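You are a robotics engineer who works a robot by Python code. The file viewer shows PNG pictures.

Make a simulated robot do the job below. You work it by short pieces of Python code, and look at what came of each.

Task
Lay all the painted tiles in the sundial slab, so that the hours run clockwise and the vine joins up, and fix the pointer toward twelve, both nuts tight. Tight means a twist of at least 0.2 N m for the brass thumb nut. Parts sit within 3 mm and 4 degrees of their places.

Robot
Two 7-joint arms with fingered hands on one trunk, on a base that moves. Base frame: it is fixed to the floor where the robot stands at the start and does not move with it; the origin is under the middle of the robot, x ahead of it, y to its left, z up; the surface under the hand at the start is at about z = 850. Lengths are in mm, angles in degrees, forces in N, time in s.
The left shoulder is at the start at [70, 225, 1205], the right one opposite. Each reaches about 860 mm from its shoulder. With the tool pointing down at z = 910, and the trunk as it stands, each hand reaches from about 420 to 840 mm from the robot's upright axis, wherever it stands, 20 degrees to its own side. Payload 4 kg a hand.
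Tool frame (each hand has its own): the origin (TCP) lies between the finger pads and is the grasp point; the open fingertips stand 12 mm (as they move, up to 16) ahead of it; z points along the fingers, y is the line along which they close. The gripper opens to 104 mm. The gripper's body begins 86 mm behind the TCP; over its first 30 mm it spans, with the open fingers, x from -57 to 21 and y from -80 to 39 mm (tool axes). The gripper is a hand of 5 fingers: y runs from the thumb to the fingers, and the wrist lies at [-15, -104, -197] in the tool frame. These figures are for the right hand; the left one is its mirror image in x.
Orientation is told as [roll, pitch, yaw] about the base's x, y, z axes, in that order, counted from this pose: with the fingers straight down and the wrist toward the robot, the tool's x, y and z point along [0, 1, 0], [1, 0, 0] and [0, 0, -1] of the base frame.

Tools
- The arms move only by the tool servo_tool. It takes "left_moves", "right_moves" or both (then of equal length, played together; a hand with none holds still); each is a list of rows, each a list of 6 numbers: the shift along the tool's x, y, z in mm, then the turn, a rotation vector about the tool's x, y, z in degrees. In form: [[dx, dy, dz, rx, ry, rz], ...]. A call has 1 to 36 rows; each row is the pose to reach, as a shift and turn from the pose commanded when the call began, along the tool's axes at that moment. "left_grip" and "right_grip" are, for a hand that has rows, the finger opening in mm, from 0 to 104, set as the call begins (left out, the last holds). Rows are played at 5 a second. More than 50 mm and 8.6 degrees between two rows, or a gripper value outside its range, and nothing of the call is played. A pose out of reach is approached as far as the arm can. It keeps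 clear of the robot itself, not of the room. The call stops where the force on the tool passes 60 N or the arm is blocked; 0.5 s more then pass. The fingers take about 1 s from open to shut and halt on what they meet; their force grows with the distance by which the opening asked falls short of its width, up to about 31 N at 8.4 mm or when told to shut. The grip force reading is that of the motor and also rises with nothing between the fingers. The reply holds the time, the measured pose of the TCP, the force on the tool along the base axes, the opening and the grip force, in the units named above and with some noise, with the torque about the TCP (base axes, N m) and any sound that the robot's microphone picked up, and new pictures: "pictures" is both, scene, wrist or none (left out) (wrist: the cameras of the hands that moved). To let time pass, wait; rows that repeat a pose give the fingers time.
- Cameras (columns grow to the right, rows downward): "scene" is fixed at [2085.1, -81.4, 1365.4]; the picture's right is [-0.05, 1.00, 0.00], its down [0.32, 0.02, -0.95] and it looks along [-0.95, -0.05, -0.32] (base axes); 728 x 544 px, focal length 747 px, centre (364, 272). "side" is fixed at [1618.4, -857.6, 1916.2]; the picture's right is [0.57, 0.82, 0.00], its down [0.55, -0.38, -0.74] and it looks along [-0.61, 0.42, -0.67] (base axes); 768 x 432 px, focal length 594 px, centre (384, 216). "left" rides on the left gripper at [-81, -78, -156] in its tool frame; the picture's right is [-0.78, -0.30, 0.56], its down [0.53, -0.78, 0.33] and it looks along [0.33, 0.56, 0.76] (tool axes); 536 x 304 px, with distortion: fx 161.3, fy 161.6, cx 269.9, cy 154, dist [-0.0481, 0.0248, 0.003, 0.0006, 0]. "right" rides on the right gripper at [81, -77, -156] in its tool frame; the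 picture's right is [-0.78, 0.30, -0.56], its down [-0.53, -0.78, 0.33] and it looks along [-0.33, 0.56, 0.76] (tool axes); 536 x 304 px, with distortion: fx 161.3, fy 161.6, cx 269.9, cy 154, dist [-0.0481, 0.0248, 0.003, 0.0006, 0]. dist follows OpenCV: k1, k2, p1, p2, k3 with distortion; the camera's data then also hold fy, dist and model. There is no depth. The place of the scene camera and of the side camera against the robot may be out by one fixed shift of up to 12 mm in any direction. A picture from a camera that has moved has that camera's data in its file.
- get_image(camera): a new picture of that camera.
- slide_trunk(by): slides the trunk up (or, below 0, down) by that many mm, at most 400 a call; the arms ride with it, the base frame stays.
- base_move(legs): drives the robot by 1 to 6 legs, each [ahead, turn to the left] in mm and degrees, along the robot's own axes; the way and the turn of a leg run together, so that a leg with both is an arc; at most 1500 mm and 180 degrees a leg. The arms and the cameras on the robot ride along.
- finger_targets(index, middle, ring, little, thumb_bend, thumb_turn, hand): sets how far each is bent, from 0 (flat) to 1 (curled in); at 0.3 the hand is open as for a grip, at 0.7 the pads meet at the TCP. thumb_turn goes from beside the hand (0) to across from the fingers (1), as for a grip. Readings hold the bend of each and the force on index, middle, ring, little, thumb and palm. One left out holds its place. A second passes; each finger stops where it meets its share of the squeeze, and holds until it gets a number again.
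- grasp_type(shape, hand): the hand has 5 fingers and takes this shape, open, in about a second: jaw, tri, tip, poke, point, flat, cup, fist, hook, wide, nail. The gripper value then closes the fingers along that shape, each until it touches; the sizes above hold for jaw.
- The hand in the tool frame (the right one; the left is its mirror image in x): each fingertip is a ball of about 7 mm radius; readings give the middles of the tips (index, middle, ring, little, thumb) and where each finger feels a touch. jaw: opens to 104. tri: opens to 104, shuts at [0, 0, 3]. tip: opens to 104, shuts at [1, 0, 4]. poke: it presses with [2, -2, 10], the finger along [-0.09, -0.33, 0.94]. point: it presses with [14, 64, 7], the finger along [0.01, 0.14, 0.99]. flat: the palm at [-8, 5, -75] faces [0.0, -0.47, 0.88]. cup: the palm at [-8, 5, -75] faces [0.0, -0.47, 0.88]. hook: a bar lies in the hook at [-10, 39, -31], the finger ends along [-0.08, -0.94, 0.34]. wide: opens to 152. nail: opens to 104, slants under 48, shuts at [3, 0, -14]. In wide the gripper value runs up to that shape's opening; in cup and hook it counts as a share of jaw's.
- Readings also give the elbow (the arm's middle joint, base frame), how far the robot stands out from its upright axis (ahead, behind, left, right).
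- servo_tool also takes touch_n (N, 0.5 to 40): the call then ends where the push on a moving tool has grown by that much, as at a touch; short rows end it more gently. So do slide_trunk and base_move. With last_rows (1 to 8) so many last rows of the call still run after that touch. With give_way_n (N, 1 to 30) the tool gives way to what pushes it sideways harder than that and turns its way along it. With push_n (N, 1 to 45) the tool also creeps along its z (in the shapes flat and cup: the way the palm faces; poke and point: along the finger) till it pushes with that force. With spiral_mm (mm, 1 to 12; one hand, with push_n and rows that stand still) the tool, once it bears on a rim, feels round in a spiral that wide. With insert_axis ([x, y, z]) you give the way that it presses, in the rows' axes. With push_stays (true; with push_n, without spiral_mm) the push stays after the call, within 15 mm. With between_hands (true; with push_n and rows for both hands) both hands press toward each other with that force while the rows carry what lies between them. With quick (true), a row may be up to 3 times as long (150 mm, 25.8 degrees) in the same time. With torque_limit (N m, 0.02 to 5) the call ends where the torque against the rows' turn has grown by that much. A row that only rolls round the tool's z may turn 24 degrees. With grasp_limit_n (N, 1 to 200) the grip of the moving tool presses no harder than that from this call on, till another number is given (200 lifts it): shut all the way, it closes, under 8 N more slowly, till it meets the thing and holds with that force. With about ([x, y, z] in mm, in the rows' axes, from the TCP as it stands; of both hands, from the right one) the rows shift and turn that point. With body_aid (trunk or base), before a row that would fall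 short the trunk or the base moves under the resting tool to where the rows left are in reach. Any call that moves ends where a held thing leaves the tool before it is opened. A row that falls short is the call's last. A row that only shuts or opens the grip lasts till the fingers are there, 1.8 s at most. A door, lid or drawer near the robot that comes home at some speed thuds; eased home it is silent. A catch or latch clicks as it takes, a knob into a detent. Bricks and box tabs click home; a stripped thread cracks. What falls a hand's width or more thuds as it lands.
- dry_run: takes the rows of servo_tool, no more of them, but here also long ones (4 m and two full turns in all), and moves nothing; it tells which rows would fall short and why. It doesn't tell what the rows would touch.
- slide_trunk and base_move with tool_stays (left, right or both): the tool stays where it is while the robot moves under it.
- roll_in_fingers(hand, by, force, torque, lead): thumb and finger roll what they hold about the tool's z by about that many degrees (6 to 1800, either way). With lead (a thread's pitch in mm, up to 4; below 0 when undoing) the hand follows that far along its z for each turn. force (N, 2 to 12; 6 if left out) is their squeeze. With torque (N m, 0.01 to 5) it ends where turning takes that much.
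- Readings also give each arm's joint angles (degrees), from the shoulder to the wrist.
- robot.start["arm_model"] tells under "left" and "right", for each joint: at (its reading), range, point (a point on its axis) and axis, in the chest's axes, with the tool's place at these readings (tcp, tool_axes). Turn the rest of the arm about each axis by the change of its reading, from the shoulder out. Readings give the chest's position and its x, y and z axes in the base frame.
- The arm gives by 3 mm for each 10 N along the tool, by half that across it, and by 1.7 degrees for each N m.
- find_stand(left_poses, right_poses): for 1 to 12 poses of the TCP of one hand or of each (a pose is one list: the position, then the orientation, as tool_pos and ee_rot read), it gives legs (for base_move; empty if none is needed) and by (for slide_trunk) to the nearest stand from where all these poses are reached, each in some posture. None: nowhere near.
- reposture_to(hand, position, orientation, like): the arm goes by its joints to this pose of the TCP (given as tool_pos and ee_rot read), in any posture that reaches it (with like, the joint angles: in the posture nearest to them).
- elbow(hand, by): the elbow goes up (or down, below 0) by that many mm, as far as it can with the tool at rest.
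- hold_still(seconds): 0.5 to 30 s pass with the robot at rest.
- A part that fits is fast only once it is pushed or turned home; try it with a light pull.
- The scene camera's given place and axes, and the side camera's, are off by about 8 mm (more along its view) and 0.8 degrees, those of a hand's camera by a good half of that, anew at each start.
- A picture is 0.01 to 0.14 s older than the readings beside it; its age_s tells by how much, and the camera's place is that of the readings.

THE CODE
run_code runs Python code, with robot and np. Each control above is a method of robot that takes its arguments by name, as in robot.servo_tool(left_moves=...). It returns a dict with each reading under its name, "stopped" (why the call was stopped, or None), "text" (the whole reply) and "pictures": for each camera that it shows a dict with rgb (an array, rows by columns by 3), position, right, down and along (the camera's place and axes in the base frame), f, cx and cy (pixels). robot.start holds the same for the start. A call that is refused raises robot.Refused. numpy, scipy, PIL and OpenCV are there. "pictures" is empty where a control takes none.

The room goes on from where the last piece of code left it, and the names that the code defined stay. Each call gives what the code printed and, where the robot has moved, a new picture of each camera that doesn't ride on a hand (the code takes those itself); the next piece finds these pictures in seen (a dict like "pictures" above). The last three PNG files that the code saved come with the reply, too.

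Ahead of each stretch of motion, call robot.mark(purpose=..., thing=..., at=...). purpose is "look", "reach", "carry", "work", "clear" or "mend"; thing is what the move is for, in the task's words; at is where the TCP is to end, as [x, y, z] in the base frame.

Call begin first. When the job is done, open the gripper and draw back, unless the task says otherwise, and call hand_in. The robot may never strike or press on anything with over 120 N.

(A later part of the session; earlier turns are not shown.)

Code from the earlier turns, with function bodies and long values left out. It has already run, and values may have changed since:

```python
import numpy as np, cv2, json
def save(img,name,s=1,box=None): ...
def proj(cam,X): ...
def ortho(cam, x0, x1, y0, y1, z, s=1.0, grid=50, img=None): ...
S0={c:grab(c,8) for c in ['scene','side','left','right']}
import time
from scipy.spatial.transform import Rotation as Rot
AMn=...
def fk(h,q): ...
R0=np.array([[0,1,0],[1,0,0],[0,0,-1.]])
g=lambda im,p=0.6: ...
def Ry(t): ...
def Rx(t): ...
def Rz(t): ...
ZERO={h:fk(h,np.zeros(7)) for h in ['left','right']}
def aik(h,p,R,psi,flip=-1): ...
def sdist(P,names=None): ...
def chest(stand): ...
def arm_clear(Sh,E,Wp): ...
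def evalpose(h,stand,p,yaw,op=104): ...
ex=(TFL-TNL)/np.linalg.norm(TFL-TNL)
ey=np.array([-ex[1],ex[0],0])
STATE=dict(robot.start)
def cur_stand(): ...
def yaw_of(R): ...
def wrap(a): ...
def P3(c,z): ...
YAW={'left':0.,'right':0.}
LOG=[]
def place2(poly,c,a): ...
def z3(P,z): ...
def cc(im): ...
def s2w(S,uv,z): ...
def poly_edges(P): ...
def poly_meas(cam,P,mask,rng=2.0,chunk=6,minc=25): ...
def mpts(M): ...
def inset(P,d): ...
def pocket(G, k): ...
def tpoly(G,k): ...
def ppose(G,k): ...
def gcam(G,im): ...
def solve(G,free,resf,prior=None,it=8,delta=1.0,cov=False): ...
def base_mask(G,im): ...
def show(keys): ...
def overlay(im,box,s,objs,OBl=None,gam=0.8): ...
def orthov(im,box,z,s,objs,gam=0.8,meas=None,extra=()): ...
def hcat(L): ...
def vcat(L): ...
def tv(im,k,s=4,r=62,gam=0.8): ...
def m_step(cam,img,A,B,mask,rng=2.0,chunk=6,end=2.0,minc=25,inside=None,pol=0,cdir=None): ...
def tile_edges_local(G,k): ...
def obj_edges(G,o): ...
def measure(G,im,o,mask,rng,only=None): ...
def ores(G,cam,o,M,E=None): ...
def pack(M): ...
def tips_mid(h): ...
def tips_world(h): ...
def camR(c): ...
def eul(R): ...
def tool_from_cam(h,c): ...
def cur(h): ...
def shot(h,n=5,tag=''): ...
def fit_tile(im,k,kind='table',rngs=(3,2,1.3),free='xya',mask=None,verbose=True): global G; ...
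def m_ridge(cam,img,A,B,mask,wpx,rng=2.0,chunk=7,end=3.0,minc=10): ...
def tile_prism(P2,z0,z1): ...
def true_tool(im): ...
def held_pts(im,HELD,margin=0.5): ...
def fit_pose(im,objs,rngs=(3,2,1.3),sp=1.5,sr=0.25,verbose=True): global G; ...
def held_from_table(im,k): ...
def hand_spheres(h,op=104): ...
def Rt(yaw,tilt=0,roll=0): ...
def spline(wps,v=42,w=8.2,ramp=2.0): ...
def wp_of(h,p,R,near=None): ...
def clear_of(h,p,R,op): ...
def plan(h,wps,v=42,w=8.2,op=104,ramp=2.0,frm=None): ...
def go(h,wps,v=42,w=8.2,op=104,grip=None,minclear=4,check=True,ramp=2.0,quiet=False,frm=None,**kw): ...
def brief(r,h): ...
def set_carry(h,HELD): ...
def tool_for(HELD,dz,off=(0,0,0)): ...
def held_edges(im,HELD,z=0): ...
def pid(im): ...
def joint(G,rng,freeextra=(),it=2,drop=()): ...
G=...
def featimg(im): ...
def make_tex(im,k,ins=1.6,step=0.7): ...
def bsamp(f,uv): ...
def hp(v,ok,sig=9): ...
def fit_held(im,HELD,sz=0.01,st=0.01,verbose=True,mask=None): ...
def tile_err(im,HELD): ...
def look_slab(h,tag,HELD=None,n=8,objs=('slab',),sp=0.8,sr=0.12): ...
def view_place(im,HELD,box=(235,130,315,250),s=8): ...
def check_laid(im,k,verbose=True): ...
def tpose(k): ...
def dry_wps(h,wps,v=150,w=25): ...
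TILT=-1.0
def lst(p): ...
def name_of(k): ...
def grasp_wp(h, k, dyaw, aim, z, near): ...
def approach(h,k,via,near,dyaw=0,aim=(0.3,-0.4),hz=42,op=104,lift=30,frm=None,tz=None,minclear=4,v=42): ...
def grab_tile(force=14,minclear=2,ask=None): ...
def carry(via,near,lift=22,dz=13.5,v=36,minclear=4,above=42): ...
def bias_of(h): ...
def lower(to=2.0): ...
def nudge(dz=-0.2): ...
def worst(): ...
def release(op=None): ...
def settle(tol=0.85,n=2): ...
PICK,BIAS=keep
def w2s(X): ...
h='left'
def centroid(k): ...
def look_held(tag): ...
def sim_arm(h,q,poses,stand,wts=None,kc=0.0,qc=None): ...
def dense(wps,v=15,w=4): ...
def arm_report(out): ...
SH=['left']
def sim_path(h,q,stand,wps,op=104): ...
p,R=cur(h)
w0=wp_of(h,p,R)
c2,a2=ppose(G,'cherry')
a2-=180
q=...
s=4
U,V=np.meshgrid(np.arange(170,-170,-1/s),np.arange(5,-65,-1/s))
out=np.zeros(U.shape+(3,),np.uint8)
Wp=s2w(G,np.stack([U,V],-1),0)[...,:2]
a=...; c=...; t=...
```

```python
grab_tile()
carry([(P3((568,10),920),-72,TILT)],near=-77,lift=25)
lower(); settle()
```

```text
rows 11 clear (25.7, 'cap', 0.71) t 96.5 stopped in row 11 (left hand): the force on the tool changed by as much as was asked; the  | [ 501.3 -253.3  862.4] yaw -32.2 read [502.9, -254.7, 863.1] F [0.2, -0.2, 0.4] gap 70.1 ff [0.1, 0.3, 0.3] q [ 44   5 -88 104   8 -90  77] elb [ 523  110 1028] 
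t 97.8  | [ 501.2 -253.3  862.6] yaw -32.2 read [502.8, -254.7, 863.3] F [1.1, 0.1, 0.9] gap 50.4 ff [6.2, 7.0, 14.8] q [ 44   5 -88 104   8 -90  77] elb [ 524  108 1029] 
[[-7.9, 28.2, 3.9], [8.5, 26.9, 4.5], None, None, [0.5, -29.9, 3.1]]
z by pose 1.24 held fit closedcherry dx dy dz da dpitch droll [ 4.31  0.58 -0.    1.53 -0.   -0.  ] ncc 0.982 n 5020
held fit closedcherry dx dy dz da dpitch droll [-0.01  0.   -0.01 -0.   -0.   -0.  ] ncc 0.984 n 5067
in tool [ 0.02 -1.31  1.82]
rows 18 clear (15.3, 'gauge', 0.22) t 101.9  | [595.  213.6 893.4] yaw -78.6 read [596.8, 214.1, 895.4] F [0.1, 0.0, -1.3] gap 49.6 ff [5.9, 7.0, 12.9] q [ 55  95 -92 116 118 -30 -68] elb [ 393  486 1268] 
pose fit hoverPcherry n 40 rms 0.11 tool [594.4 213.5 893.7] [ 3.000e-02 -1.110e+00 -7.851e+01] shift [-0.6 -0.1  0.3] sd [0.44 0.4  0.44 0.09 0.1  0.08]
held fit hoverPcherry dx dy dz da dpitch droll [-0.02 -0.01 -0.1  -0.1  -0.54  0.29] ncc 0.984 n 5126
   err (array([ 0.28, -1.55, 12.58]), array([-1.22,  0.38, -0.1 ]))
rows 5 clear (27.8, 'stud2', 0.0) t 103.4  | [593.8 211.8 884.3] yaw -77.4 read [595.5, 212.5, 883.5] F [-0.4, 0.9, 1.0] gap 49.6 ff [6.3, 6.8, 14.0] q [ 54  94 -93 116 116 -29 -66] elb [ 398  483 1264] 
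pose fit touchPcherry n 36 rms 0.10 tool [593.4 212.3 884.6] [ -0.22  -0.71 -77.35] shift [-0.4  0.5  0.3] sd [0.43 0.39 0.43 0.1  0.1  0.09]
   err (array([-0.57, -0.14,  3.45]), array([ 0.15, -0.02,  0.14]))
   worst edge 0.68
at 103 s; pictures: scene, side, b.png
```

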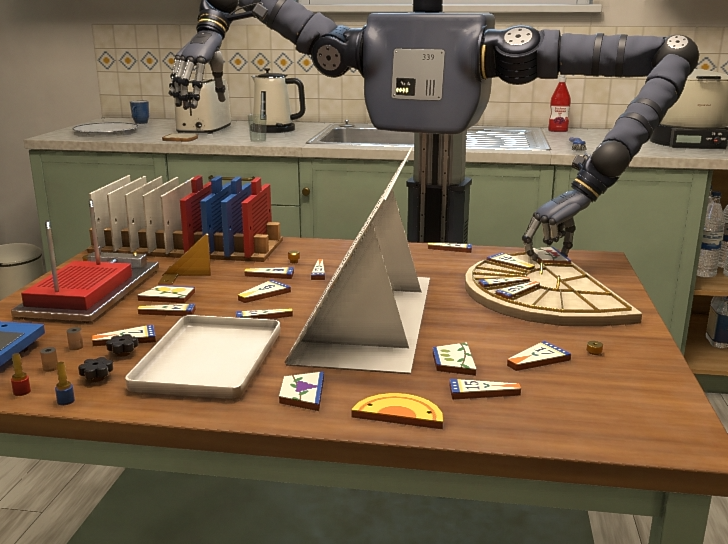

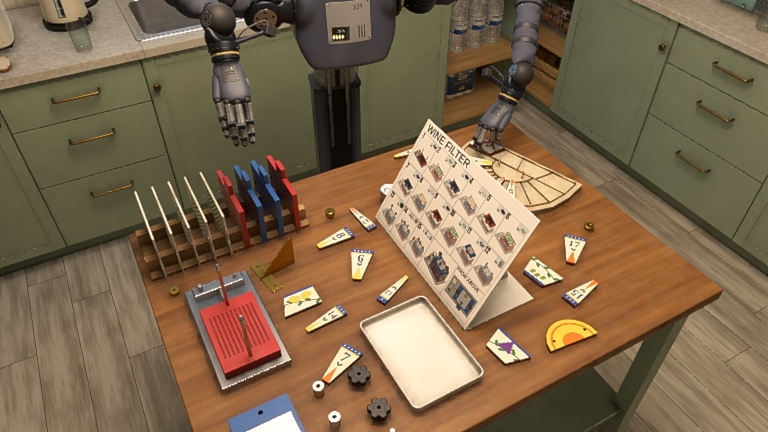

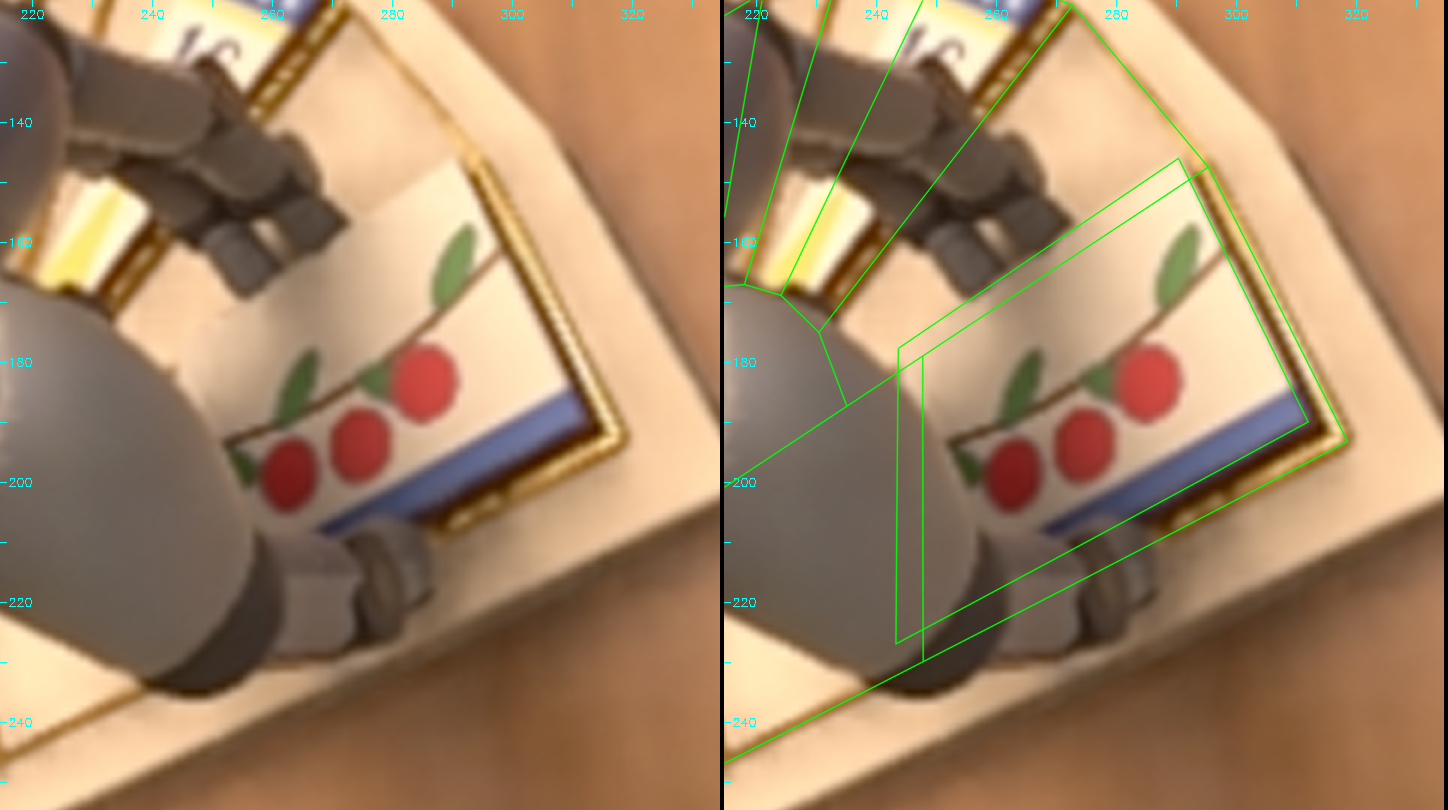

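```python
im=release()
TNL=np.array([G['tabNLx'],G['tabNLy'],0]); print(TNL,STATE['right_joint angles'],cur('right')[0],cur_stand())
def lane(y,d=250,hd=84.4,z=1265):
    b=TNL-d*ex; s=(y-b[1])/ey[1]; P=b+s*ey; return (P[0],P[1],hd,z)
def ride(wp,s0,s1):
    c0,R0_=chest(s0); c1,R1_=chest(s1); return (c1+R1_@R0_.T@(np.array(wp[0],float)-c0),wp[1]+s1[2]-s0[2])+tuple(wp[2:])
def ride_clear(h,wp,q,s0,s1,op=104):
    hc=[];ac=[]
    for f in np.linspace(0,1,12):
        s=tuple(np.array(s0)*(1-f)+np.array(s1)*f); w=ride(wp,s0,s); hc.append(clear_of(h,w[0],Rt(*w[1:]),op)); c,Rb=chest(s); Ps=fk(h,q)[2]; ac.append(arm_clear(*(c+Ps[[1,3,5]]@Rb.T)))
    return 'ride hand %.0f %s arm %.0f %s'%(min(hc)+min(ac))
def pick_wp(k,dyaw,near,z=862):
    c,a=tpose(k); return (P3(c,z),near+wrap(a+dyaw-near))
def place_wp(k,dyaw,near,z=885):
    c,a=ppose(G,k); return (P3(c,z),near+wrap(a+dyaw-near))
def up(w,dz): return (w[0]+[0,0,dz],)+tuple(w[1:])
def trip(q,wprev,Q0,P,Q,k,dyaw,npick,nplace,cy_out,cy_back,op=104,cx=535,cz=935,ahead=300,verbose=True):
    # from the last placing (stand Q0) to the pick (stand P) and to the placing (stand Q)
    h='right'; T=[]; wp=pick_wp(k,dyaw,npick); wl=place_wp(k,dyaw,nplace)
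    w1=(P3((cx,Q0[1]+ahead),cz),cy_out); q,t=sim_path(h,q,Q0,[wprev,up(wprev,32),w1],op); T.append('retract '+t); T.append(ride_clear(h,w1,q,Q0,P,op)); w2=ride(w1,Q0,P)
    q,t=sim_path(h,q,P,[w2]+VIA.get(k,[])+[up(wp,45),wp],op); T.append('reach '+t)
    w3=(P3((cx,P[1]+ahead),cz),cy_back); q,t=sim_path(h,q,P,[wp,up(wp,45)]+VIA.get(k,[])[::-1]+[w3],op); T.append('lift '+t); T.append(ride_clear(h,w3,q,P,Q,op)); w4=ride(w3,P,Q)
    q,t=sim_path(h,q,Q,[w4,up(wl,40),wl],op); T.append('place '+t)
    if verbose: print(k,*T,sep='\n   ')
    return q,wl
VIA={}
h='right'; pr,Rr=cur(h); YAW[h]=yaw_of(Rr); A_=cur_stand(); w0=wp_of(h,pr,Rr); wp=pick_wp(10,0,80)
q,t=sim_path(h,STATE['right_joint angles'],A_,[w0,(P3((520,-250),1080),20),up(wp,50),wp]); print(t)
w3=(P3((500,0),930),60); q,t=sim_path(h,q,A_,[wp,up(wp,40),w3]); print(t)
Q=lane(120); print(Q,ride_clear(h,w3,q,A_,(A_[0],A_[1],Q[2],A_[3]))); w4=ride(w3,A_,Q); wl=place_wp(10,0,-60); print(w4)
q,t=sim_path(h,q,Q,[w4,(P3((500,380),940),50),up(wl,45),wl]); print(t)
```

```text
t 105.0  | [593.7 211.7 884.2] yaw -77.5 read [595.4, 212.4, 883.5] F [0.0, -0.2, 0.3] gap 70.7 ff [0.0, 0.1, 0.1] q [ 54  94 -93 116 116 -29 -66] elb [ 398  483 1264] 
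pose fit relcherry n 35 rms 0.10 tool [593.3 212.1 884.5] [ -0.21  -0.72 -77.38] shift [-0.4  0.4  0.3] sd [0.43 0.39 0.43 0.1  0.1  0.09]
held fit relcherry dx dy dz da dpitch droll [-0.57 -0.21  1.38 -0.06 -0.16  0.16] ncc 0.982 n 5739
laid cherry (array([-0.57, -0.21,  1.38]), array([-0.06, -0.16,  0.16]))
[464.3378935 404.0869396   0.       ] [-13.6, 123.7, 17.5, 116.4, 94.5, -47.5, 44.8] [ 545.61465354 -494.96861043 1183.43131712] (166.6, -26.2, np.float64(-17.583366488560305), 1262.4)
margin 2(J1) armclear 61 racktab elbowz 1367 err 266 q [-64, 145, 68, 131, 162, -44, -94] hand 76 racktab
margin 2(J1) armclear 67 racktab elbowz 1367 err 256 q [-64, 145, 73, 140, 162, -31, -86] hand 98 gauge
(np.float64(185.56385716495723), np.float64(120.0), 84.4, 1265) ride hand 110 gauge arm 134 card
(array([ 90.71172903, 440.69467378, 932.6       ]), np.float64(161.9833664885603))
margin 2(J1) armclear 197 card elbowz 1355 err 256 q [-64, 136, -55, 120, 162, 9, 104] hand 26 stud1
at 105 s; pictures: scene, side, c.png
```

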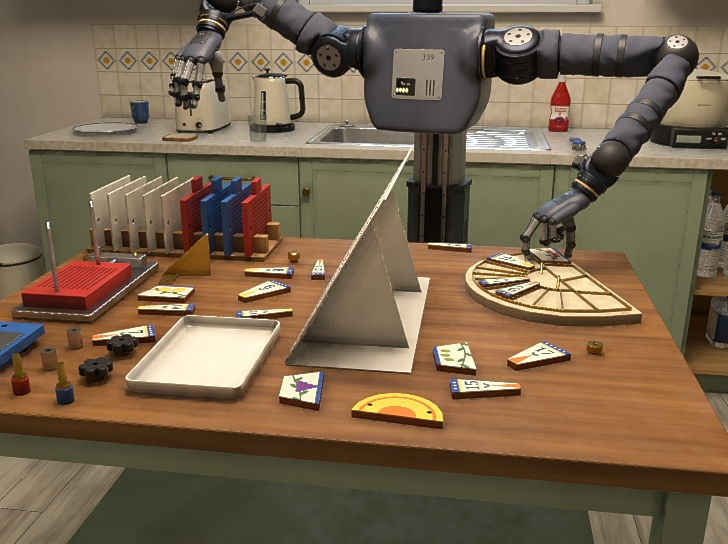

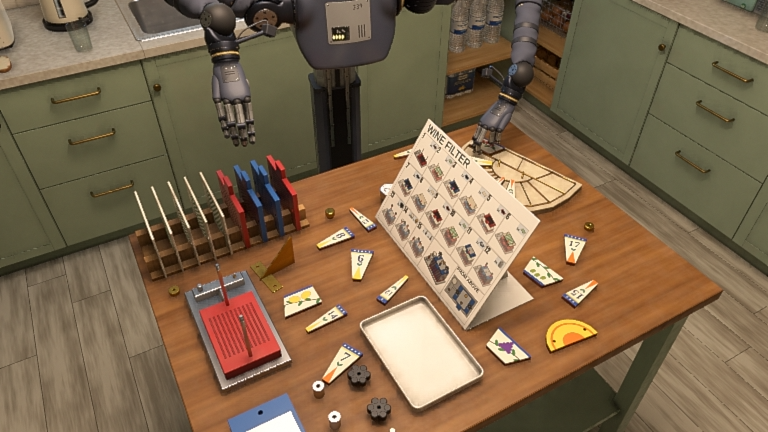

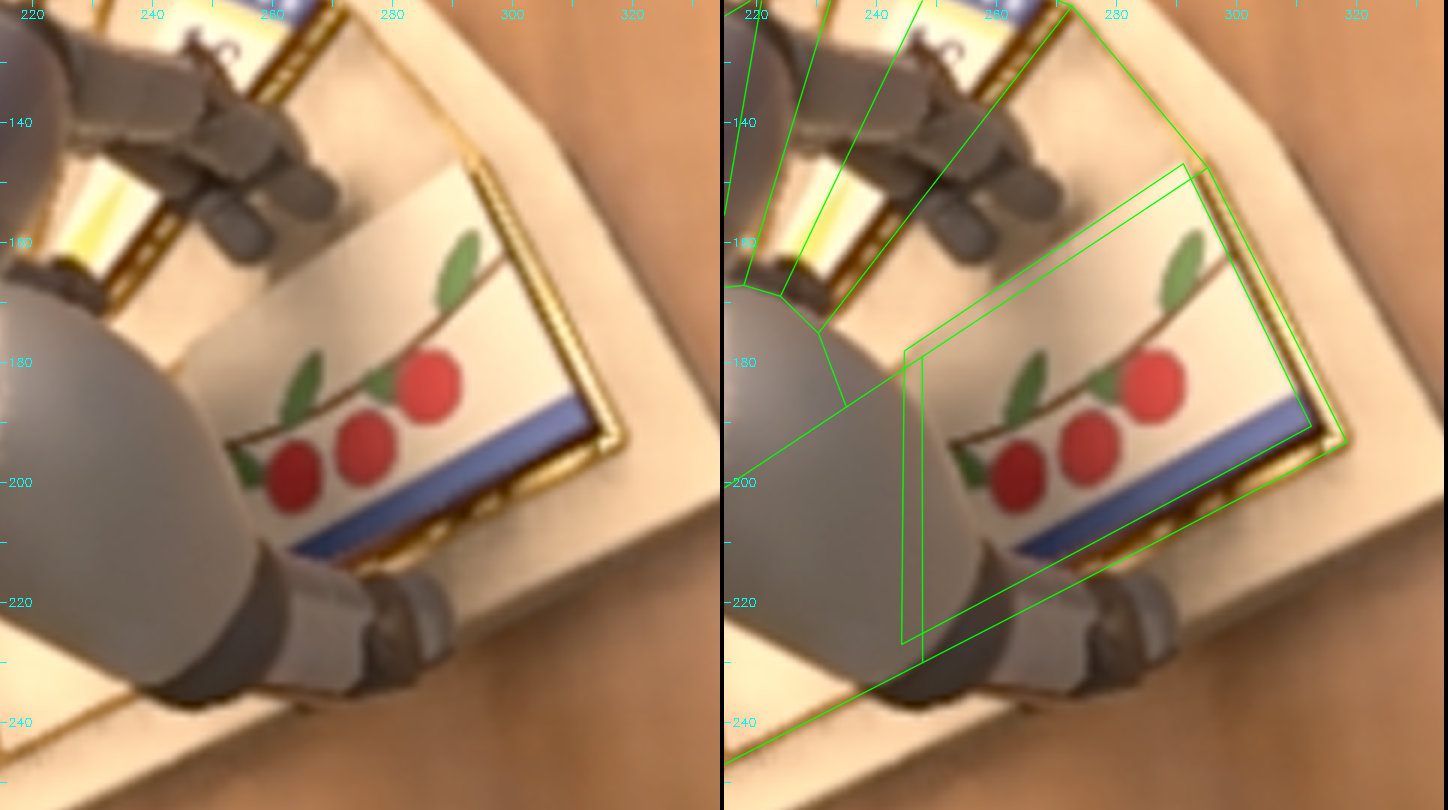

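```python
def stay_sim(h,q,wp,s0,s1,n=25):
    out=[]
    for f in np.linspace(0,1,n):
        s=tuple(np.array(s0)*(1-f)+np.array(s1)*f); o=sim_arm(h,q,[(wp[0],Rt(*wp[1:]))],s); q=o[0][0]; out+=o
    SH[0]=h; return q,arm_report(out)
def lane(y,d=250,hd=84.4,z=1262):
    b=TNL-d*ex; s=(y-b[1])/ey[1]; P=b+s*ey; return (P[0],P[1],hd,z)
Q=lane(130)
def posture(h,stand,wp,psi,fl=-1):
    c,Rb=chest(stand); o=aik(h,Rb.T@(wp[0]-c),Rb.T@Rt(*wp[1:]),psi,fl); q=o[0]
    if q[0]<0: q=np.array([q[0]+180,180-q[1],wrap(q[2]+180),*q[3:]])
    return q
wl=place_wp(10,0,-60); q0=posture('right',Q,wl,80); print(np.round(q0))
q=q0; wprev=wl
for k,dyaw,npick,npl,py,cy1,cy2,op in [(7,-90,22,-108,-470,0,-20,52),('lemon',180,-3,-77,-430,-20,-30,70),(8,0,91,-35,-430,30,30,104),(6,0,140,2,-400,50,60,104),(14,0,92,-105,-490,30,0,104),(12,0,-73,-82,-430,-60,-70,104),(13,0,3,-93,-520,-20,-30,104)]:
    q,wprev=trip(q,wprev,Q,lane(py),Q,k,dyaw,npick,npl,cy1,cy2,op,ahead=330)
```

```text
[ 101.  139. -129.  122.   40.  -97.  140.]
7
   retract margin 2(J3) armclear 13 card elbowz 1206 err 4 q [90, 56, -119, 132, 59, -104, 165] hand 24 stud1
   ride hand 59 gauge arm 45 card
   reach margin 3(J4) armclear 32 rod2 elbowz 1241 err 0 q [22, 89, -143, 46, 92, 40, 88] hand -10 knob1
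   lift margin 5(J7) armclear 32 rod2 elbowz 1247 err 0 q [87, 64, -113, 124, 66, -105, 167] hand -10 knob1
   ride hand 40 gauge arm 34 card
   place margin 2(J1) armclear 39 card elbowz 1160 err 16 q [-56, 58, 46, 92, 66, -113, 170] hand 21 stud1
lemon
   retract margin 2(J1) armclear 41 card elbowz 1171 err 26 q [73, 59, -96, 125, 66, -113, 170] hand 22 stud1
   ride hand 60 gauge arm 18 card
   reach margin 2(J4) armclear 51 racktab elbowz 1206 err 17 q [68, 137, -136, 107, 6, -28, 130] hand 18 ptr
   lift margin 2(J6) armclear 51 racktab elbowz 1208 err 5 q [70, 65, -92, 120, 67, -113, 170] hand 16 card
   ride hand 40 gauge arm 9 card
   place margin 2(J6) armclear 166 card elbowz 1208 err 5 q [26, 98, -68, 96, 82, -83, 165] hand 28 stud1
8
   retract margin 4(J4) armclear 167 card elbowz 1148 err 0 q [35, 67, -63, 140, 26, -109, 118] hand 29 stud1
   ride hand 60 gauge arm -28 card
   reach margin 2(J3) armclear 44 rack elbowz 1162 err 33 q [66, 130, -131, 113, 8, 15, 52] hand 7 ptr
   lift margin 2(J3) armclear 44 rack elbowz 1237 err 12 q [108, 74, -142, 138, 35, -86, 131] hand 6 card
   ride hand 41 gauge arm 31 card
   place margin 2(J4) armclear -0 card elbowz 1193 err 2 q [103, 140, -129, 121, 29, -85, 116] hand 8 stud1
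6
   retract margin 2(J3) armclear 6 card elbowz 1198 err 27 q [107, 69, -145, 142, 27, -80, 124] hand 8 stud1
   ride hand 80 gauge arm 44 card
   reach margin 2(J3) armclear 55 racktab elbowz 1215 err 15 q [-4, 103, -89, 71, 26, 66, 17] hand -7 card
   lift margin 4(J4) armclear 72 racktab elbowz 1238 err 0 q [102, 91, -135, 139, 24, -66, 93] hand -20 card
   ride hand 68 card arm 16 card
   place margin 3(J4) armclear 15 card elbowz 1212 err 0 q [100, 137, -128, 119, 26, -61, 91] hand 5 stud1
14
   retract margin 2(J3) armclear 22 card elbowz 1212 err 11 q [104, 59, -141, 140, 40, -90, 145] hand 5 stud1
   ride hand 44 gauge arm 64 card
   reach margin 2(J3) armclear 15 rod2 elbowz 1213 err 18 q [26, 90, -145, 47, 68, 77, 39] hand 14 tray
   lift margin 2(J3) armclear 15 rod2 elbowz 1169 err 0 q [106, 63, -138, 130, 57, -94, 157] hand 5 card
   ride hand 40 gauge arm 50 card
   place margin 2(J1) armclear -21 card elbowz 1124 err 57 q [-64, 29, 50, 123, 51, -113, 170] hand 19 stud2
12
   retract margin 2(J1) armclear -21 card elbowz 1125 err 93 q [62, 62, -77, 104, 84, -113, 170] hand 17 stud2
   ride hand 53 gauge arm -0 card
   reach margin 2(J6) armclear -10 card elbowz 1183 err 81 q [-44, 74, 23, 71, 59, -92, 137] hand -30 card
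   lift margin 2(J6) armclear -28 card elbowz 1192 err 77 q [63, 65, -78, 96, 87, -113, 170] hand -34 card
   ride hand 40 gauge arm -5 card
   place margin 2(J1) armclear -19 card elbowz 1124 err 78 q [-64, 30, 51, 123, 38, -113, 147] hand 25 stud2
13
   retract margin 2(J1) armclear -15 card elbowz 1125 err 37 q [73, 59, -96, 125, 66, -113, 170] hand 20 stud2
   ride hand 40 gauge arm 18 card
   reach margin 2(J6) armclear 34 racktab elbowz 1208 err 6 q [67, 88, -112, 125, 31, -81, 138] hand 11 cardfoot
   lift margin 2(J6) armclear 34 racktab elbowz 1210 err 1 q [71, 65, -93, 120, 67, -113, 170] hand 11 cardfoot
   ride hand 40 gauge arm 9 card
   place margin 2(J1) armclear -23 card elbowz 1121 err 48 q [-64, 29, 50, 123, 44, -113, 158] hand 24 stud2
at 105 s; pictures: none, as the robot has not moved
```

```python
for k in [6,7,8,12,13,14,'lemon']:
    c,a=tpose(k); L=[]
    for hh in ['left','right']:
        for d,op in ([(0,104),(90,50),(-90,50)] if k!='lemon' else [(0,70),(180,70)]):
            cl=clear_of(hh,P3(c,863),Rt(a+d),op); L.append(f'{hh[0]}{int(wrap(a+d))}:{cl[0]:.0f}{cl[1]}')
    print(k,np.round(c),round(a),'->',round(ppose(G,k)[1]),L)
save(hcat([g(ortho(gcam(G,LOG[0]),-1200,1000,-2400,600,0,0.33,grid=250),0.7)]),'a.png')
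imc_=[q for q in LOG if q['tag']=='hovercherry'][0]
save(g(imc_['rgb'],0.8),'b.png',2.6)
```

```text
6 [ 777. -353.] 139 -> 2 ['l139:60cardfoot', 'l-130:63card', 'l49:13ptr', 'r139:51cardfoot', 'r-130:71cardfoot', 'r49:18ptr']
7 [ 993. -540.] 112 -> -18 ['l111:-4sp1', 'l-158:-10knob1', 'l21:-9knob1', 'r111:-4sp1', 'r-158:-10knob1', 'r21:-9knob1']
8 [ 667. -359.] 91 -> -35 ['l91:6ptr', 'l-178:18rackfoot', 'l1:11rack', 'r91:7ptr', 'r-178:18rackfoot', 'r1:-4rack']
12 [ 887. -328.] -74 -> -82 ['l-74:15tray', 'l15:9tray', 'l-164:17tray', 'r-74:15tray', 'r15:10tray', 'r-164:17tray']
13 [ 639. -260.] 4 -> -93 ['l3:2card', 'l93:-1cardfoot', 'l-86:-3card', 'r3:11cardfoot', 'r93:-2cardfoot', 'r-86:4card']
14 [ 876. -507.] 94 -> -105 ['l94:34rod2', 'l-175:32tray', 'l4:16tray', 'r94:15tray', 'r-175:38tray', 'r4:22tray']
lemon [ 796. -525.] 175 -> 103 ['l175:25press', 'l-4:38ptr', 'r175:51rod2', 'r-4:26press']
at 105 s; pictures: a.png, b.png
```

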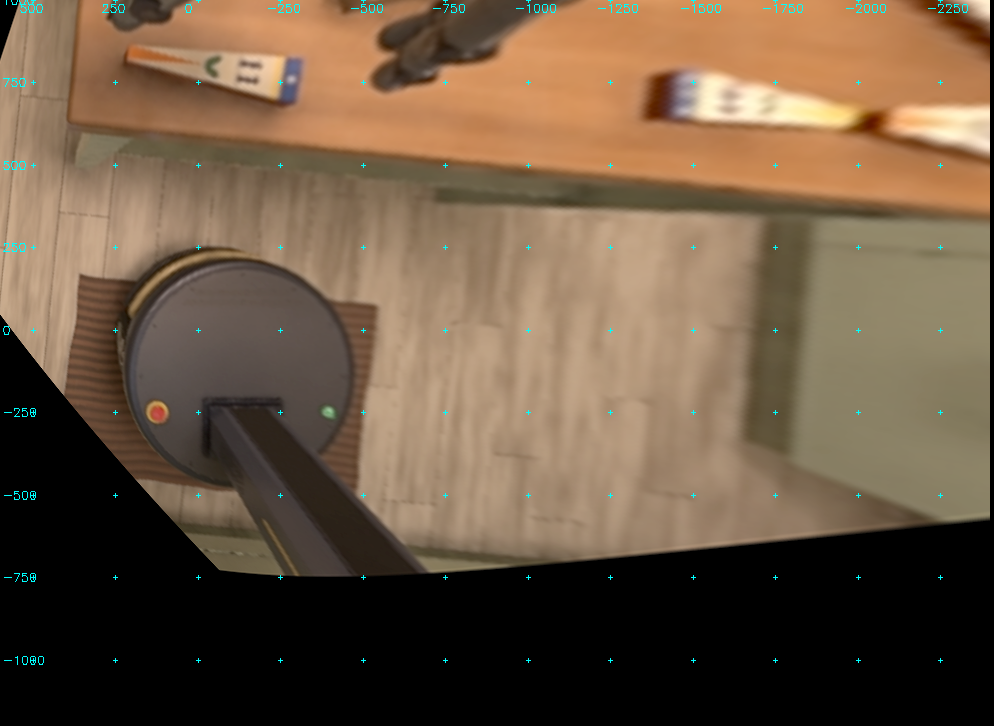

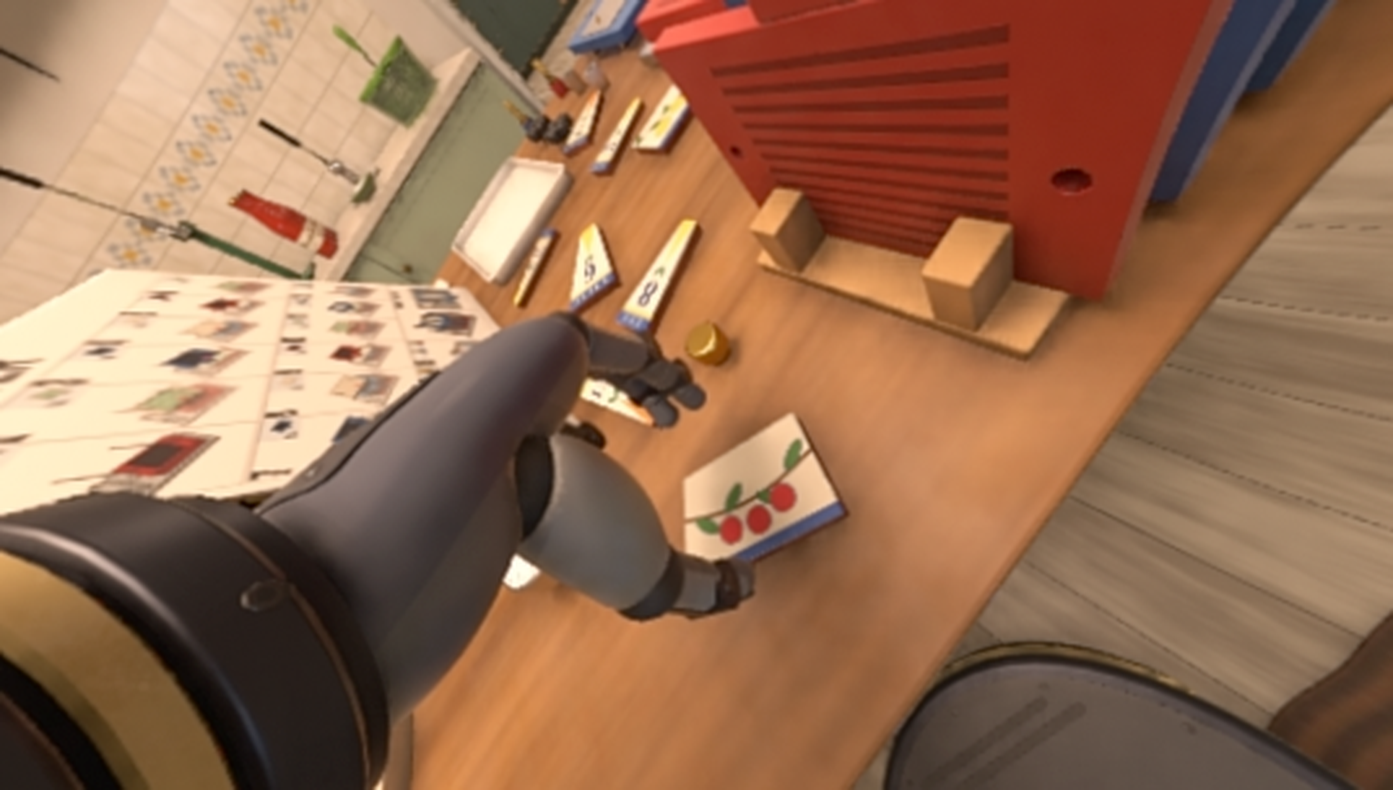

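```python
src7=r'''
def rotvec(M):
    v=np.array([M[2,1]-M[1,2],M[0,2]-M[2,0],M[1,0]-M[0,1]])/2; s=np.linalg.norm(v); c=(M[0,0]+M[1,1]+M[2,2]-1)/2
    return v if s<1e-9 else v/s*np.arctan2(s,c)
def fk_fast(h,q):
    sg=1 if h=='left' else -1; r=np.radians(q); t0,Rt0,P0,_=ZERO[h]; S=P0[1]
    R1=Ry(-r[0]); R2=R1@Rx(sg*r[1]); R3=R2@Rz(sg*r[2]); E=S+R3@np.array([20,0,-330.]); R4=R3@Ry(-r[3]); Wp=E+R4@np.array([-20,0,-310.]); R5=R4@Rz(sg*r[4]); R6=R5@Ry(-r[5]); R7=R6@Rz(sg*r[6])
    return Wp+R7@(t0-P0[5]),R7@Rt0,np.array([S,S,S,E,Wp,Wp,Wp]),np.array([[0,-1,0],sg*R1[:,0],sg*R2[:,2],-R3[:,1],sg*R4[:,2],-R5[:,1],sg*R6[:,2]])
def sim_arm(h,q,poses,stand):
    c,Rb=chest(stand); m=AMn[h]; lo,hi=m['rng'][:,0]+1,m['rng'][:,1]-1; q=np.array(q,float); out=[]; I6=9*np.eye(6)
    for p,R in poses:
        pl=Rb.T@(p-c); Rl=Rb.T@R
        for it in range(6):
            t,Rc,Ps,As=fk_fast(h,q); e=np.concatenate([pl-t,200*rotvec(Rl@Rc.T)]); n=np.sqrt(e@e)
            if n<1.5 and it>0: break
            D=t-Ps; J=np.array([As[:,1]*D[:,2]-As[:,2]*D[:,1],As[:,2]*D[:,0]-As[:,0]*D[:,2],As[:,0]*D[:,1]-As[:,1]*D[:,0],200*As[:,0],200*As[:,1],200*As[:,2]])
            for k in range(3):
                dq=np.degrees(J.T@np.linalg.solve(J@J.T+I6,e)); bad=((q<=lo)&(dq<0))|((q>=hi)&(dq>0))
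                if not bad.any(): break
                J=J*~bad
            q=np.clip(q+dq,lo,hi)
        out.append((q,c+Rb@Ps[1],c+Rb@Ps[3],c+Rb@Ps[5],n))
    return out
BIG=['card','rack','racktab','rod1','rod2']
def arm_clear_many(Sh,E,Wp):
    t=np.linspace(0,1,7)[None,:,None]; P=np.concatenate([Sh[:,None]+(E-Sh)[:,None]*t,E[:,None]+(Wp-E)[:,None]*t],1); rad=np.concatenate([np.linspace(58,50,7),np.linspace(50,40,7)])
    d={k:(v.reshape(P.shape[:2])-rad).min() for k,v in sdist(P.reshape(-1,3),BIG).items()}; d['table']=(P[...,2]-rad).min()-900; k=min(d,key=d.get); return d[k],k
def hand_clear_many(h,poses,op,extra=None):
    S=hand_spheres(h,op)
    if extra is not None: S=np.concatenate([S,extra])
    P=np.concatenate([p+S[:,:3]@R.T for p,R in poses]); rad=np.tile(S[:,3],len(poses))
    d={k:(v-rad).min() for k,v in sdist(P).items()}; k=min(d,key=d.get); return d[k],k
def body_clear(h,poses,stand,op):
    # hand against the chest box
    S=hand_spheres(h,op); c,Rb=chest(stand); P=np.concatenate([(p+S[:,:3]@R.T-c)@Rb for p,R in poses]); rad=np.tile(S[:,3],len(poses))
    d=np.linalg.norm(np.maximum(np.abs(P-[20,0,-40])-[135,145,140],0),axis=1)-rad; return d.min()
def dense(wps,v=22,w=6): 
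    S=spline(wps,v,w,1); return list(zip(S[:,:3],Rot.from_euler('xyz',S[:,[5,4,3]],degrees=True).as_matrix()@R0))
def seg(h,q,stand,wps,op,zmin=0):
    P=dense(wps); out=sim_arm(h,q,P,stand); Qs=np.array([o[0] for o in out]); rg=AMn[h]['rng']; M=np.minimum(Qs-rg[:,0],rg[:,1]-Qs); M[:,3]=np.minimum((Qs[:,3]-12),rg[3,1]-Qs[:,3]+4)
    ac=arm_clear_many(*[np.array([o[i] for o in out]) for i in (1,2,3)]); Pz=[x for x in P if x[0][2]>zmin] or P[:1]
    hc=hand_clear_many(h,Pz,op); bc=body_clear(h,P,stand,op)
    return Qs[-1],dict(m=M.min(),j=int(M.min(0).argmin())+1,ac=ac,hc=hc,bc=bc,err=max(o[4] for o in out),n=len(P)*0.62,dq=np.abs(np.diff(np.vstack([q,Qs]),axis=0)).max(),q=Qs[-1])
def rideseg(h,q,wp,s0,s1,op):
    P=[];A=[]; Ps=fk_fast(h,q)[2][[1,3,5]]
    for f in np.linspace(0,1,12):
        s=tuple(np.array(s0)*(1-f)+np.array(s1)*f); w=ride(wp,s0,s); P.append((w[0],Rt(*w[1:]))); c,Rb=chest(s); A.append(c+Ps@Rb.T)
    A=np.array(A); return dict(m=90,j=0,ac=arm_clear_many(A[:,0],A[:,1],A[:,2]),hc=hand_clear_many(h,P,op),bc=99,err=0,n=(np.hypot(s0[0]-s1[0],s0[1]-s1[1])/40+abs(s0[2]-s1[2])/6),dq=0,q=q)
def pen(r): return r['n']+3*max(0,14-r['m'])+1.2*max(0,55-r['ac'][0])+2*max(0,26-r['hc'][0])+1.0*max(0,45-r['bc'])+3*max(0,r['err']-2)+1.0*max(0,r['dq']-14)
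def fmt(r): return f"m{r['m']:.0f}(J{r['j']}) arm {r['ac'][0]:.0f} {r['ac'][1]} hand {r['hc'][0]:.0f} {r['hc'][1]} body {r['bc']:.0f} err {r['err']:.0f} dq {r['dq']:.0f} n {r['n']:.0f} q {np.round(r['q']).astype(int).tolist()}"
def transfer(h,q,s0,w0,s1,w1,x,op,u0=35,u1=45):
    # lift, via a, carry pose c; drive; via b, hover, down. x: a(4) c(4) b(4)
    A=(np.array(x[0:3]),x[3],TILT); C=(np.array(x[4:7]),x[7],TILT); B=(np.array(x[8:11]),x[11],TILT); R=[]
    p1=[up(w0,u0),A,C]; q,r=seg(h,q,s0,[w0]+p1,op,w0[0][2]+u0+8); R.append(r)
    R.append(rideseg(h,q,C,s0,s1,op)); C2=ride(C,s0,s1)
    q,r=seg(h,q,s1,[C2,B,up(w1,u1),w1],op,w1[0][2]+u1+8); R.append(r)
    return q,R,(p1,[B])
def search(f,x0,sig,n=150,seed=0):
    rng=np.random.default_rng(seed); x=np.array(x0,float); best=f(x); sig=np.array(sig,float)
    for i in range(n):
        y=x+sig*rng.normal(size=len(x))*(rng.random(len(x))<0.35)*rng.choice([0.35,1]); v=f(y)
        if v<best: x,best=y,v
    return x,best
'''
exec(src7); open('lib7.py','w').write(src7)
qq=np.array(STATE['right_joint angles']); print(np.round(fk_fast('right',qq)[0]-fk('right',qq)[0],1))
ZS=1320; h='right'
w0=(pr+[0,0,ZS-1262],yaw_of(Rr),0); A2=A_[:3]+(ZS,)
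for py in (-470,-560):
    P=lane(py,z=ZS); q,t=stay_sim(h,qq,w0,A2,(A2[0],A2[1],84.4,ZS)); print(t); q,t=stay_sim(h,q,w0,(A2[0],A2[1],84.4,ZS),P); print(t)
# static view: feasible elbow places at picks and placings
for k,d,py,qy in [(13,0,-560,-190),(12,0,-450,-190),(14,0,-500,-190),(10,0,-400,-190),('lemon',180,-450,0),(7,-90,-480,-80),(8,0,-520,-190),(6,0,-420,-190)]:
    wp=pick_wp(k,d,0); wl=place_wp(k,d,0); print(k,round(wp[1]),evalpose(h,lane(py,z=ZS),*wp),round(wl[1]),evalpose(h,lane(qy,z=ZS),*wl))
```

```text
[ 0.1 -0.1 -0. ]
margin 1(J2) armclear 37 racktab elbowz 1113 err 99 q [113, 146, 27, 77, -8, -114, -67]
margin 1(J1) armclear -63 racktab elbowz 1011 err 651 q [-6, 17, 92, 143, 163, 114, -171]
margin 1(J2) armclear 37 racktab elbowz 1113 err 99 q [113, 146, 27, 77, -8, -114, -67]
margin 1(J1) armclear -24 card elbowz 1028 err 1003 q [-65, -22, 60, 143, 163, 14, -87]
13 4 (394, '....oo-XXXX') -93 (526, '....++XXXX.')
12 -74 (575, '...ooooo--X') -82 (525, '....++XXXX.')
14 94 (622, 'oo.+ooooooo') -105 (527, '...+ooXXXX.')
10 82 (385, '....-----XX') -61 (525, '....ooXXXX.')
lemon -5 (439, '.......oXXX') -77 (557, '...ooooo...')
7 22 (624, 'oo++ooooooo') -108 (595, '...++++....')
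8 91 (421, '++++..ooXXX') -35 (528, '...oooXXXX-')
6 139 (567, 'o....ooooXX') 2 (536, '...oooXXXXX')
at 105 s; pictures: none, as the robot has not moved
```

```python
h='left'; pl_,Rl_=cur(h); ql=np.array(STATE['left_joint angles']); wl0=wp_of(h,pl_,Rl_)
for ZS in (1262,1320):
    A2=A_[:3]+(ZS,); w0=(wl0[0]+[0,0,ZS-1262],wl0[1],TILT); wp=pick_wp(10,0,80)+(TILT,); wl=place_wp(10,0,-60)+(TILT,)
    def run(x):
        V=[(x[i:i+3],x[i+3],TILT) for i in (0,4,8,12)]
        q,r1=seg(h,ql,A2,[w0]+([up(w0,30)] if ZS<1300 else [])+[V[0],V[1],up(wp,45),wp],104,925 if ZS<1300 else 915)
        q,r2=seg(h,q,A2,[wp,up(wp,25),V[2],V[3],up(wl,40),wl],97,926); return r1,r2
    f=lambda x:sum(pen(r) for r in run(x))+sum(2*max(0,928-x[i]) for i in (2,6,10,14))
    t0=time.time(); x,b=search(f,[650,130,940,-50,560,50,935,30, 560,50,935,30,660,90,935,-30],[40,40,15,25]*4,n=500)
    print(ZS,round(b),np.round(x).astype(int).tolist(),round(time.time()-t0)); [print('  ',fmt(r)) for r in run(x)]
    globals()['x10_%d'%ZS]=x
```

```text
1262 631 [670, 46, 953, -39, 600, 106, 934, 38, 599, 76, 939, 41, 652, 117, 946, -48] 64
   m1(J6) arm 103 card hand 38 stud2 body 84 err 90 dq 13 n 22 q [44, 37, -84, 123, 51, -114, 171]
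   m1(J3) arm 98 card hand 33 stud2 body 84 err 84 dq 14 n 20 q [96, 61, -132, 93, 119, -18, -38]
1320 152 [680, 84, 949, -79, 506, 16, 929, 30, 544, 95, 941, 32, 705, 94, 945, -41] 51
   m1(J2) arm 45 table hand 34 card body 30 err 3 dq 18 n 23 q [-21, -21, -23, 112, -65, -110, 102]
   m1(J6) arm 54 table hand 35 stud2 body 45 err 1 dq 10 n 17 q [16, 39, -14, 86, 65, -63, -41]
at 105 s; pictures: none, as the robot has not moved
```

```python
h='right'; ZS=1320; A2=A_[:3]+(ZS,)
def posture(h,stand,wp,psi,fl=-1):
    c,Rb=chest(stand); o=aik(h,Rb.T@(wp[0]-c),Rb.T@Rt(*wp[1:]),psi,fl); q=o[0]
    if q[0]<0: q=np.array([q[0]+180,180-q[1],wrap(q[2]+180),*q[3:]])
    return q
wp=pick_wp(10,0,80)+(TILT,); wl=place_wp(10,0,300)+(TILT,)
def ride2(h,q,C,s0,s1,op):
    sm=(s0[0],s0[1],s1[2],s0[3]); a=rideseg(h,q,C,s0,sm,op); b=rideseg(h,q,ride(C,s0,sm),sm,s1,op)
    return dict(a,ac=min(a['ac'],b['ac']),hc=min(a['hc'],b['hc']),n=b['n'])
def run(x,fl):
    ws=(np.array([500,-330,1190.]),x[0],0); q0=posture(h,A2,ws,x[1],fl)
    q,r1=seg(h,q0,A2,[ws,(x[2:5],x[5],TILT),up(wp,45),wp],104,915)
    C=(x[6:9],x[9],TILT); q,r2=seg(h,q,A2,[wp,up(wp,25),C],97,900); Q=lane(x[10],z=ZS); r3=ride2(h,q,C,A2,Q,97)
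    q,r4=seg(h,q,Q,[ride(C,A2,Q),(x[11:14],x[14],TILT),up(wl,40),wl],97,933); return [r1,r2,r3,r4],q0
for fl in (1,-1):
    f=lambda x:sum(pen(r) for r in run(x,fl)[0])+sum(2*max(0,930-x[i]) for i in (8,13))
    x,b=search(f,[20,90,490,-120,1020,60, 560,-120,960,100, -190, 560,230,950,250],[20,15,30,40,30,20, 40,50,20,20, 40, 40,40,20,20],n=200)
    R_,q0=run(x,fl); print(fl,round(b),np.round(x).astype(int).tolist(),np.round(q0)); [print('  ',fmt(r)) for r in R_]
    globals()['xa%d'%(fl+1)]=(x,q0,R_[-1]['q'])
```

```text
1 129 [56, 138, 524, -275, 1043, 94, 548, 68, 1004, 91, -164, 564, 128, 1055, 349] [ 44.  43. -14. 124. -89. 103. 166.]
   m11(J7) arm 36 rack hand 48 racktab body 55 err 1 dq 7 n 16 q [16, 7, -62, 101, -140, 72, 144]
   m12(J2) arm 56 rack hand 65 card body 56 err 1 dq 4 n 6 q [36, -11, -56, 92, -129, 89, 145]
   m90(J0) arm 67 card hand 65 card body 99 err 0 dq 0 n 3 q [36, -11, -56, 92, -129, 89, 145]
   m1(J6) arm 76 card hand 38 stud1 body 111 err 1 dq 6 n 29 q [81, 71, -125, 82, -101, 83, -18]
-1 90 [46, 82, 528, -129, 987, 43, 568, 23, 1014, 70, -164, 486, 317, 977, 205] [ 129.   70. -121.  127.  112.  -51.  -12.]
   m17(J4) arm 114 racktab hand 72 card body 51 err 1 dq 8 n 15 q [79, -1, -130, 101, 40, -19, 37]
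   m15(J2) arm 86 card hand 58 card body 54 err 1 dq 6 n 6 q [111, -8, -131, 102, 76, -8, 37]
   m90(J0) arm 82 card hand 58 card body 99 err 0 dq 0 n 3 q [111, -8, -131, 102, 76, -8, 37]
   m1(J3) arm 94 card hand 31 stud1 body 115 err 1 dq 15 n 25 q [95, 66, -146, 82, -93, 75, -17]
at 105 s; pictures: none, as the robot has not moved
```

```python
def window(h,stand,wp,fl):
    c,Rb=chest(stand); best=[]; Sh=c+Rb@ZERO[h][2][1]
    for psi in range(-30,181,5):
        o=aik(h,Rb.T@(wp[0]-c),Rb.T@Rt(*wp[1:]),psi,fl)
        if o is None: return 'far'
        q=o[0]
        if q[0]<-30: q=np.array([q[0]+180,180-q[1],wrap(q[2]+180),*q[3:]])
        m=np.minimum(q-AMn[h]['rng'][:,0],AMn[h]['rng'][:,1]-q)
        if m.min()>6 and arm_clear_many(Sh[None],(c+Rb@o[2])[None],(c+Rb@o[3])[None])[0]>35: best.append(psi)
    return f'{best[0]}..{best[-1]}' if best else '-'
for ZS_ in (1270,1330,1400):
    for qy in (-330,-260,-190,-100):
        s=lane(qy,z=ZS_); c,Rb=chest(s); Sh=c+Rb@ZERO['right'][2][1]
        print(ZS_,qy,'d',int(np.linalg.norm(Sh-[718,212,1082])),[window('right',s,place_wp(k,0,0),1) for k in (14,12,10,8,6)],[window('right',s,place_wp(k,0,0),-1) for k in (10,8,6)])
```

```text
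1270 -330 d 631 ['40..45', '40..45', '40..180', '40..180', '170..180'] ['40..180', '40..180', '165..180']
1270 -260 d 574 ['50..65', '50..65', '50..65', '50..180', '50..180'] ['50..65', '50..180', '50..180']
1270 -190 d 520 ['55..70', '55..70', '55..70', '55..180', '55..180'] ['55..70', '55..180', '55..180']
1270 -100 d 458 ['65..70', '65..70', '65..70', '65..70', '65..70'] ['65..70', '65..70', '65..70']
1330 -330 d 652 ['35..140', '35..180', '35..180', '165..180', 'far'] ['35..180', '130..180', 'far']
1330 -260 d 597 ['40..75', '40..75', '40..180', '40..180', '40..180'] ['40..180', '40..180', '40..180']
1330 -190 d 545 ['45..80', '45..80', '45..80', '45..180', '45..180'] ['45..80', '45..180', '45..180']
1330 -100 d 485 ['55..80', '55..80', '55..180', '50..180', '50..80'] ['55..180', '50..180', '50..180']
1400 -330 d 681 ['far', 'far', 'far', 'far', 'far'] ['far', 'far', 'far']
1400 -260 d 629 ['35..95', '35..180', '35..180', '30..180', '30..180'] ['35..180', '30..180', '30..180']
1400 -190 d 580 ['35..90', '35..90', '35..180', '35..180', '35..180'] ['35..180', '35..180', '35..180']
1400 -100 d 524 ['40..90', '40..90', '40..180', '40..180', '35..180'] ['55..180', '40..180', '35..180']
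at 105 s; pictures: none, as the robot has not moved
```

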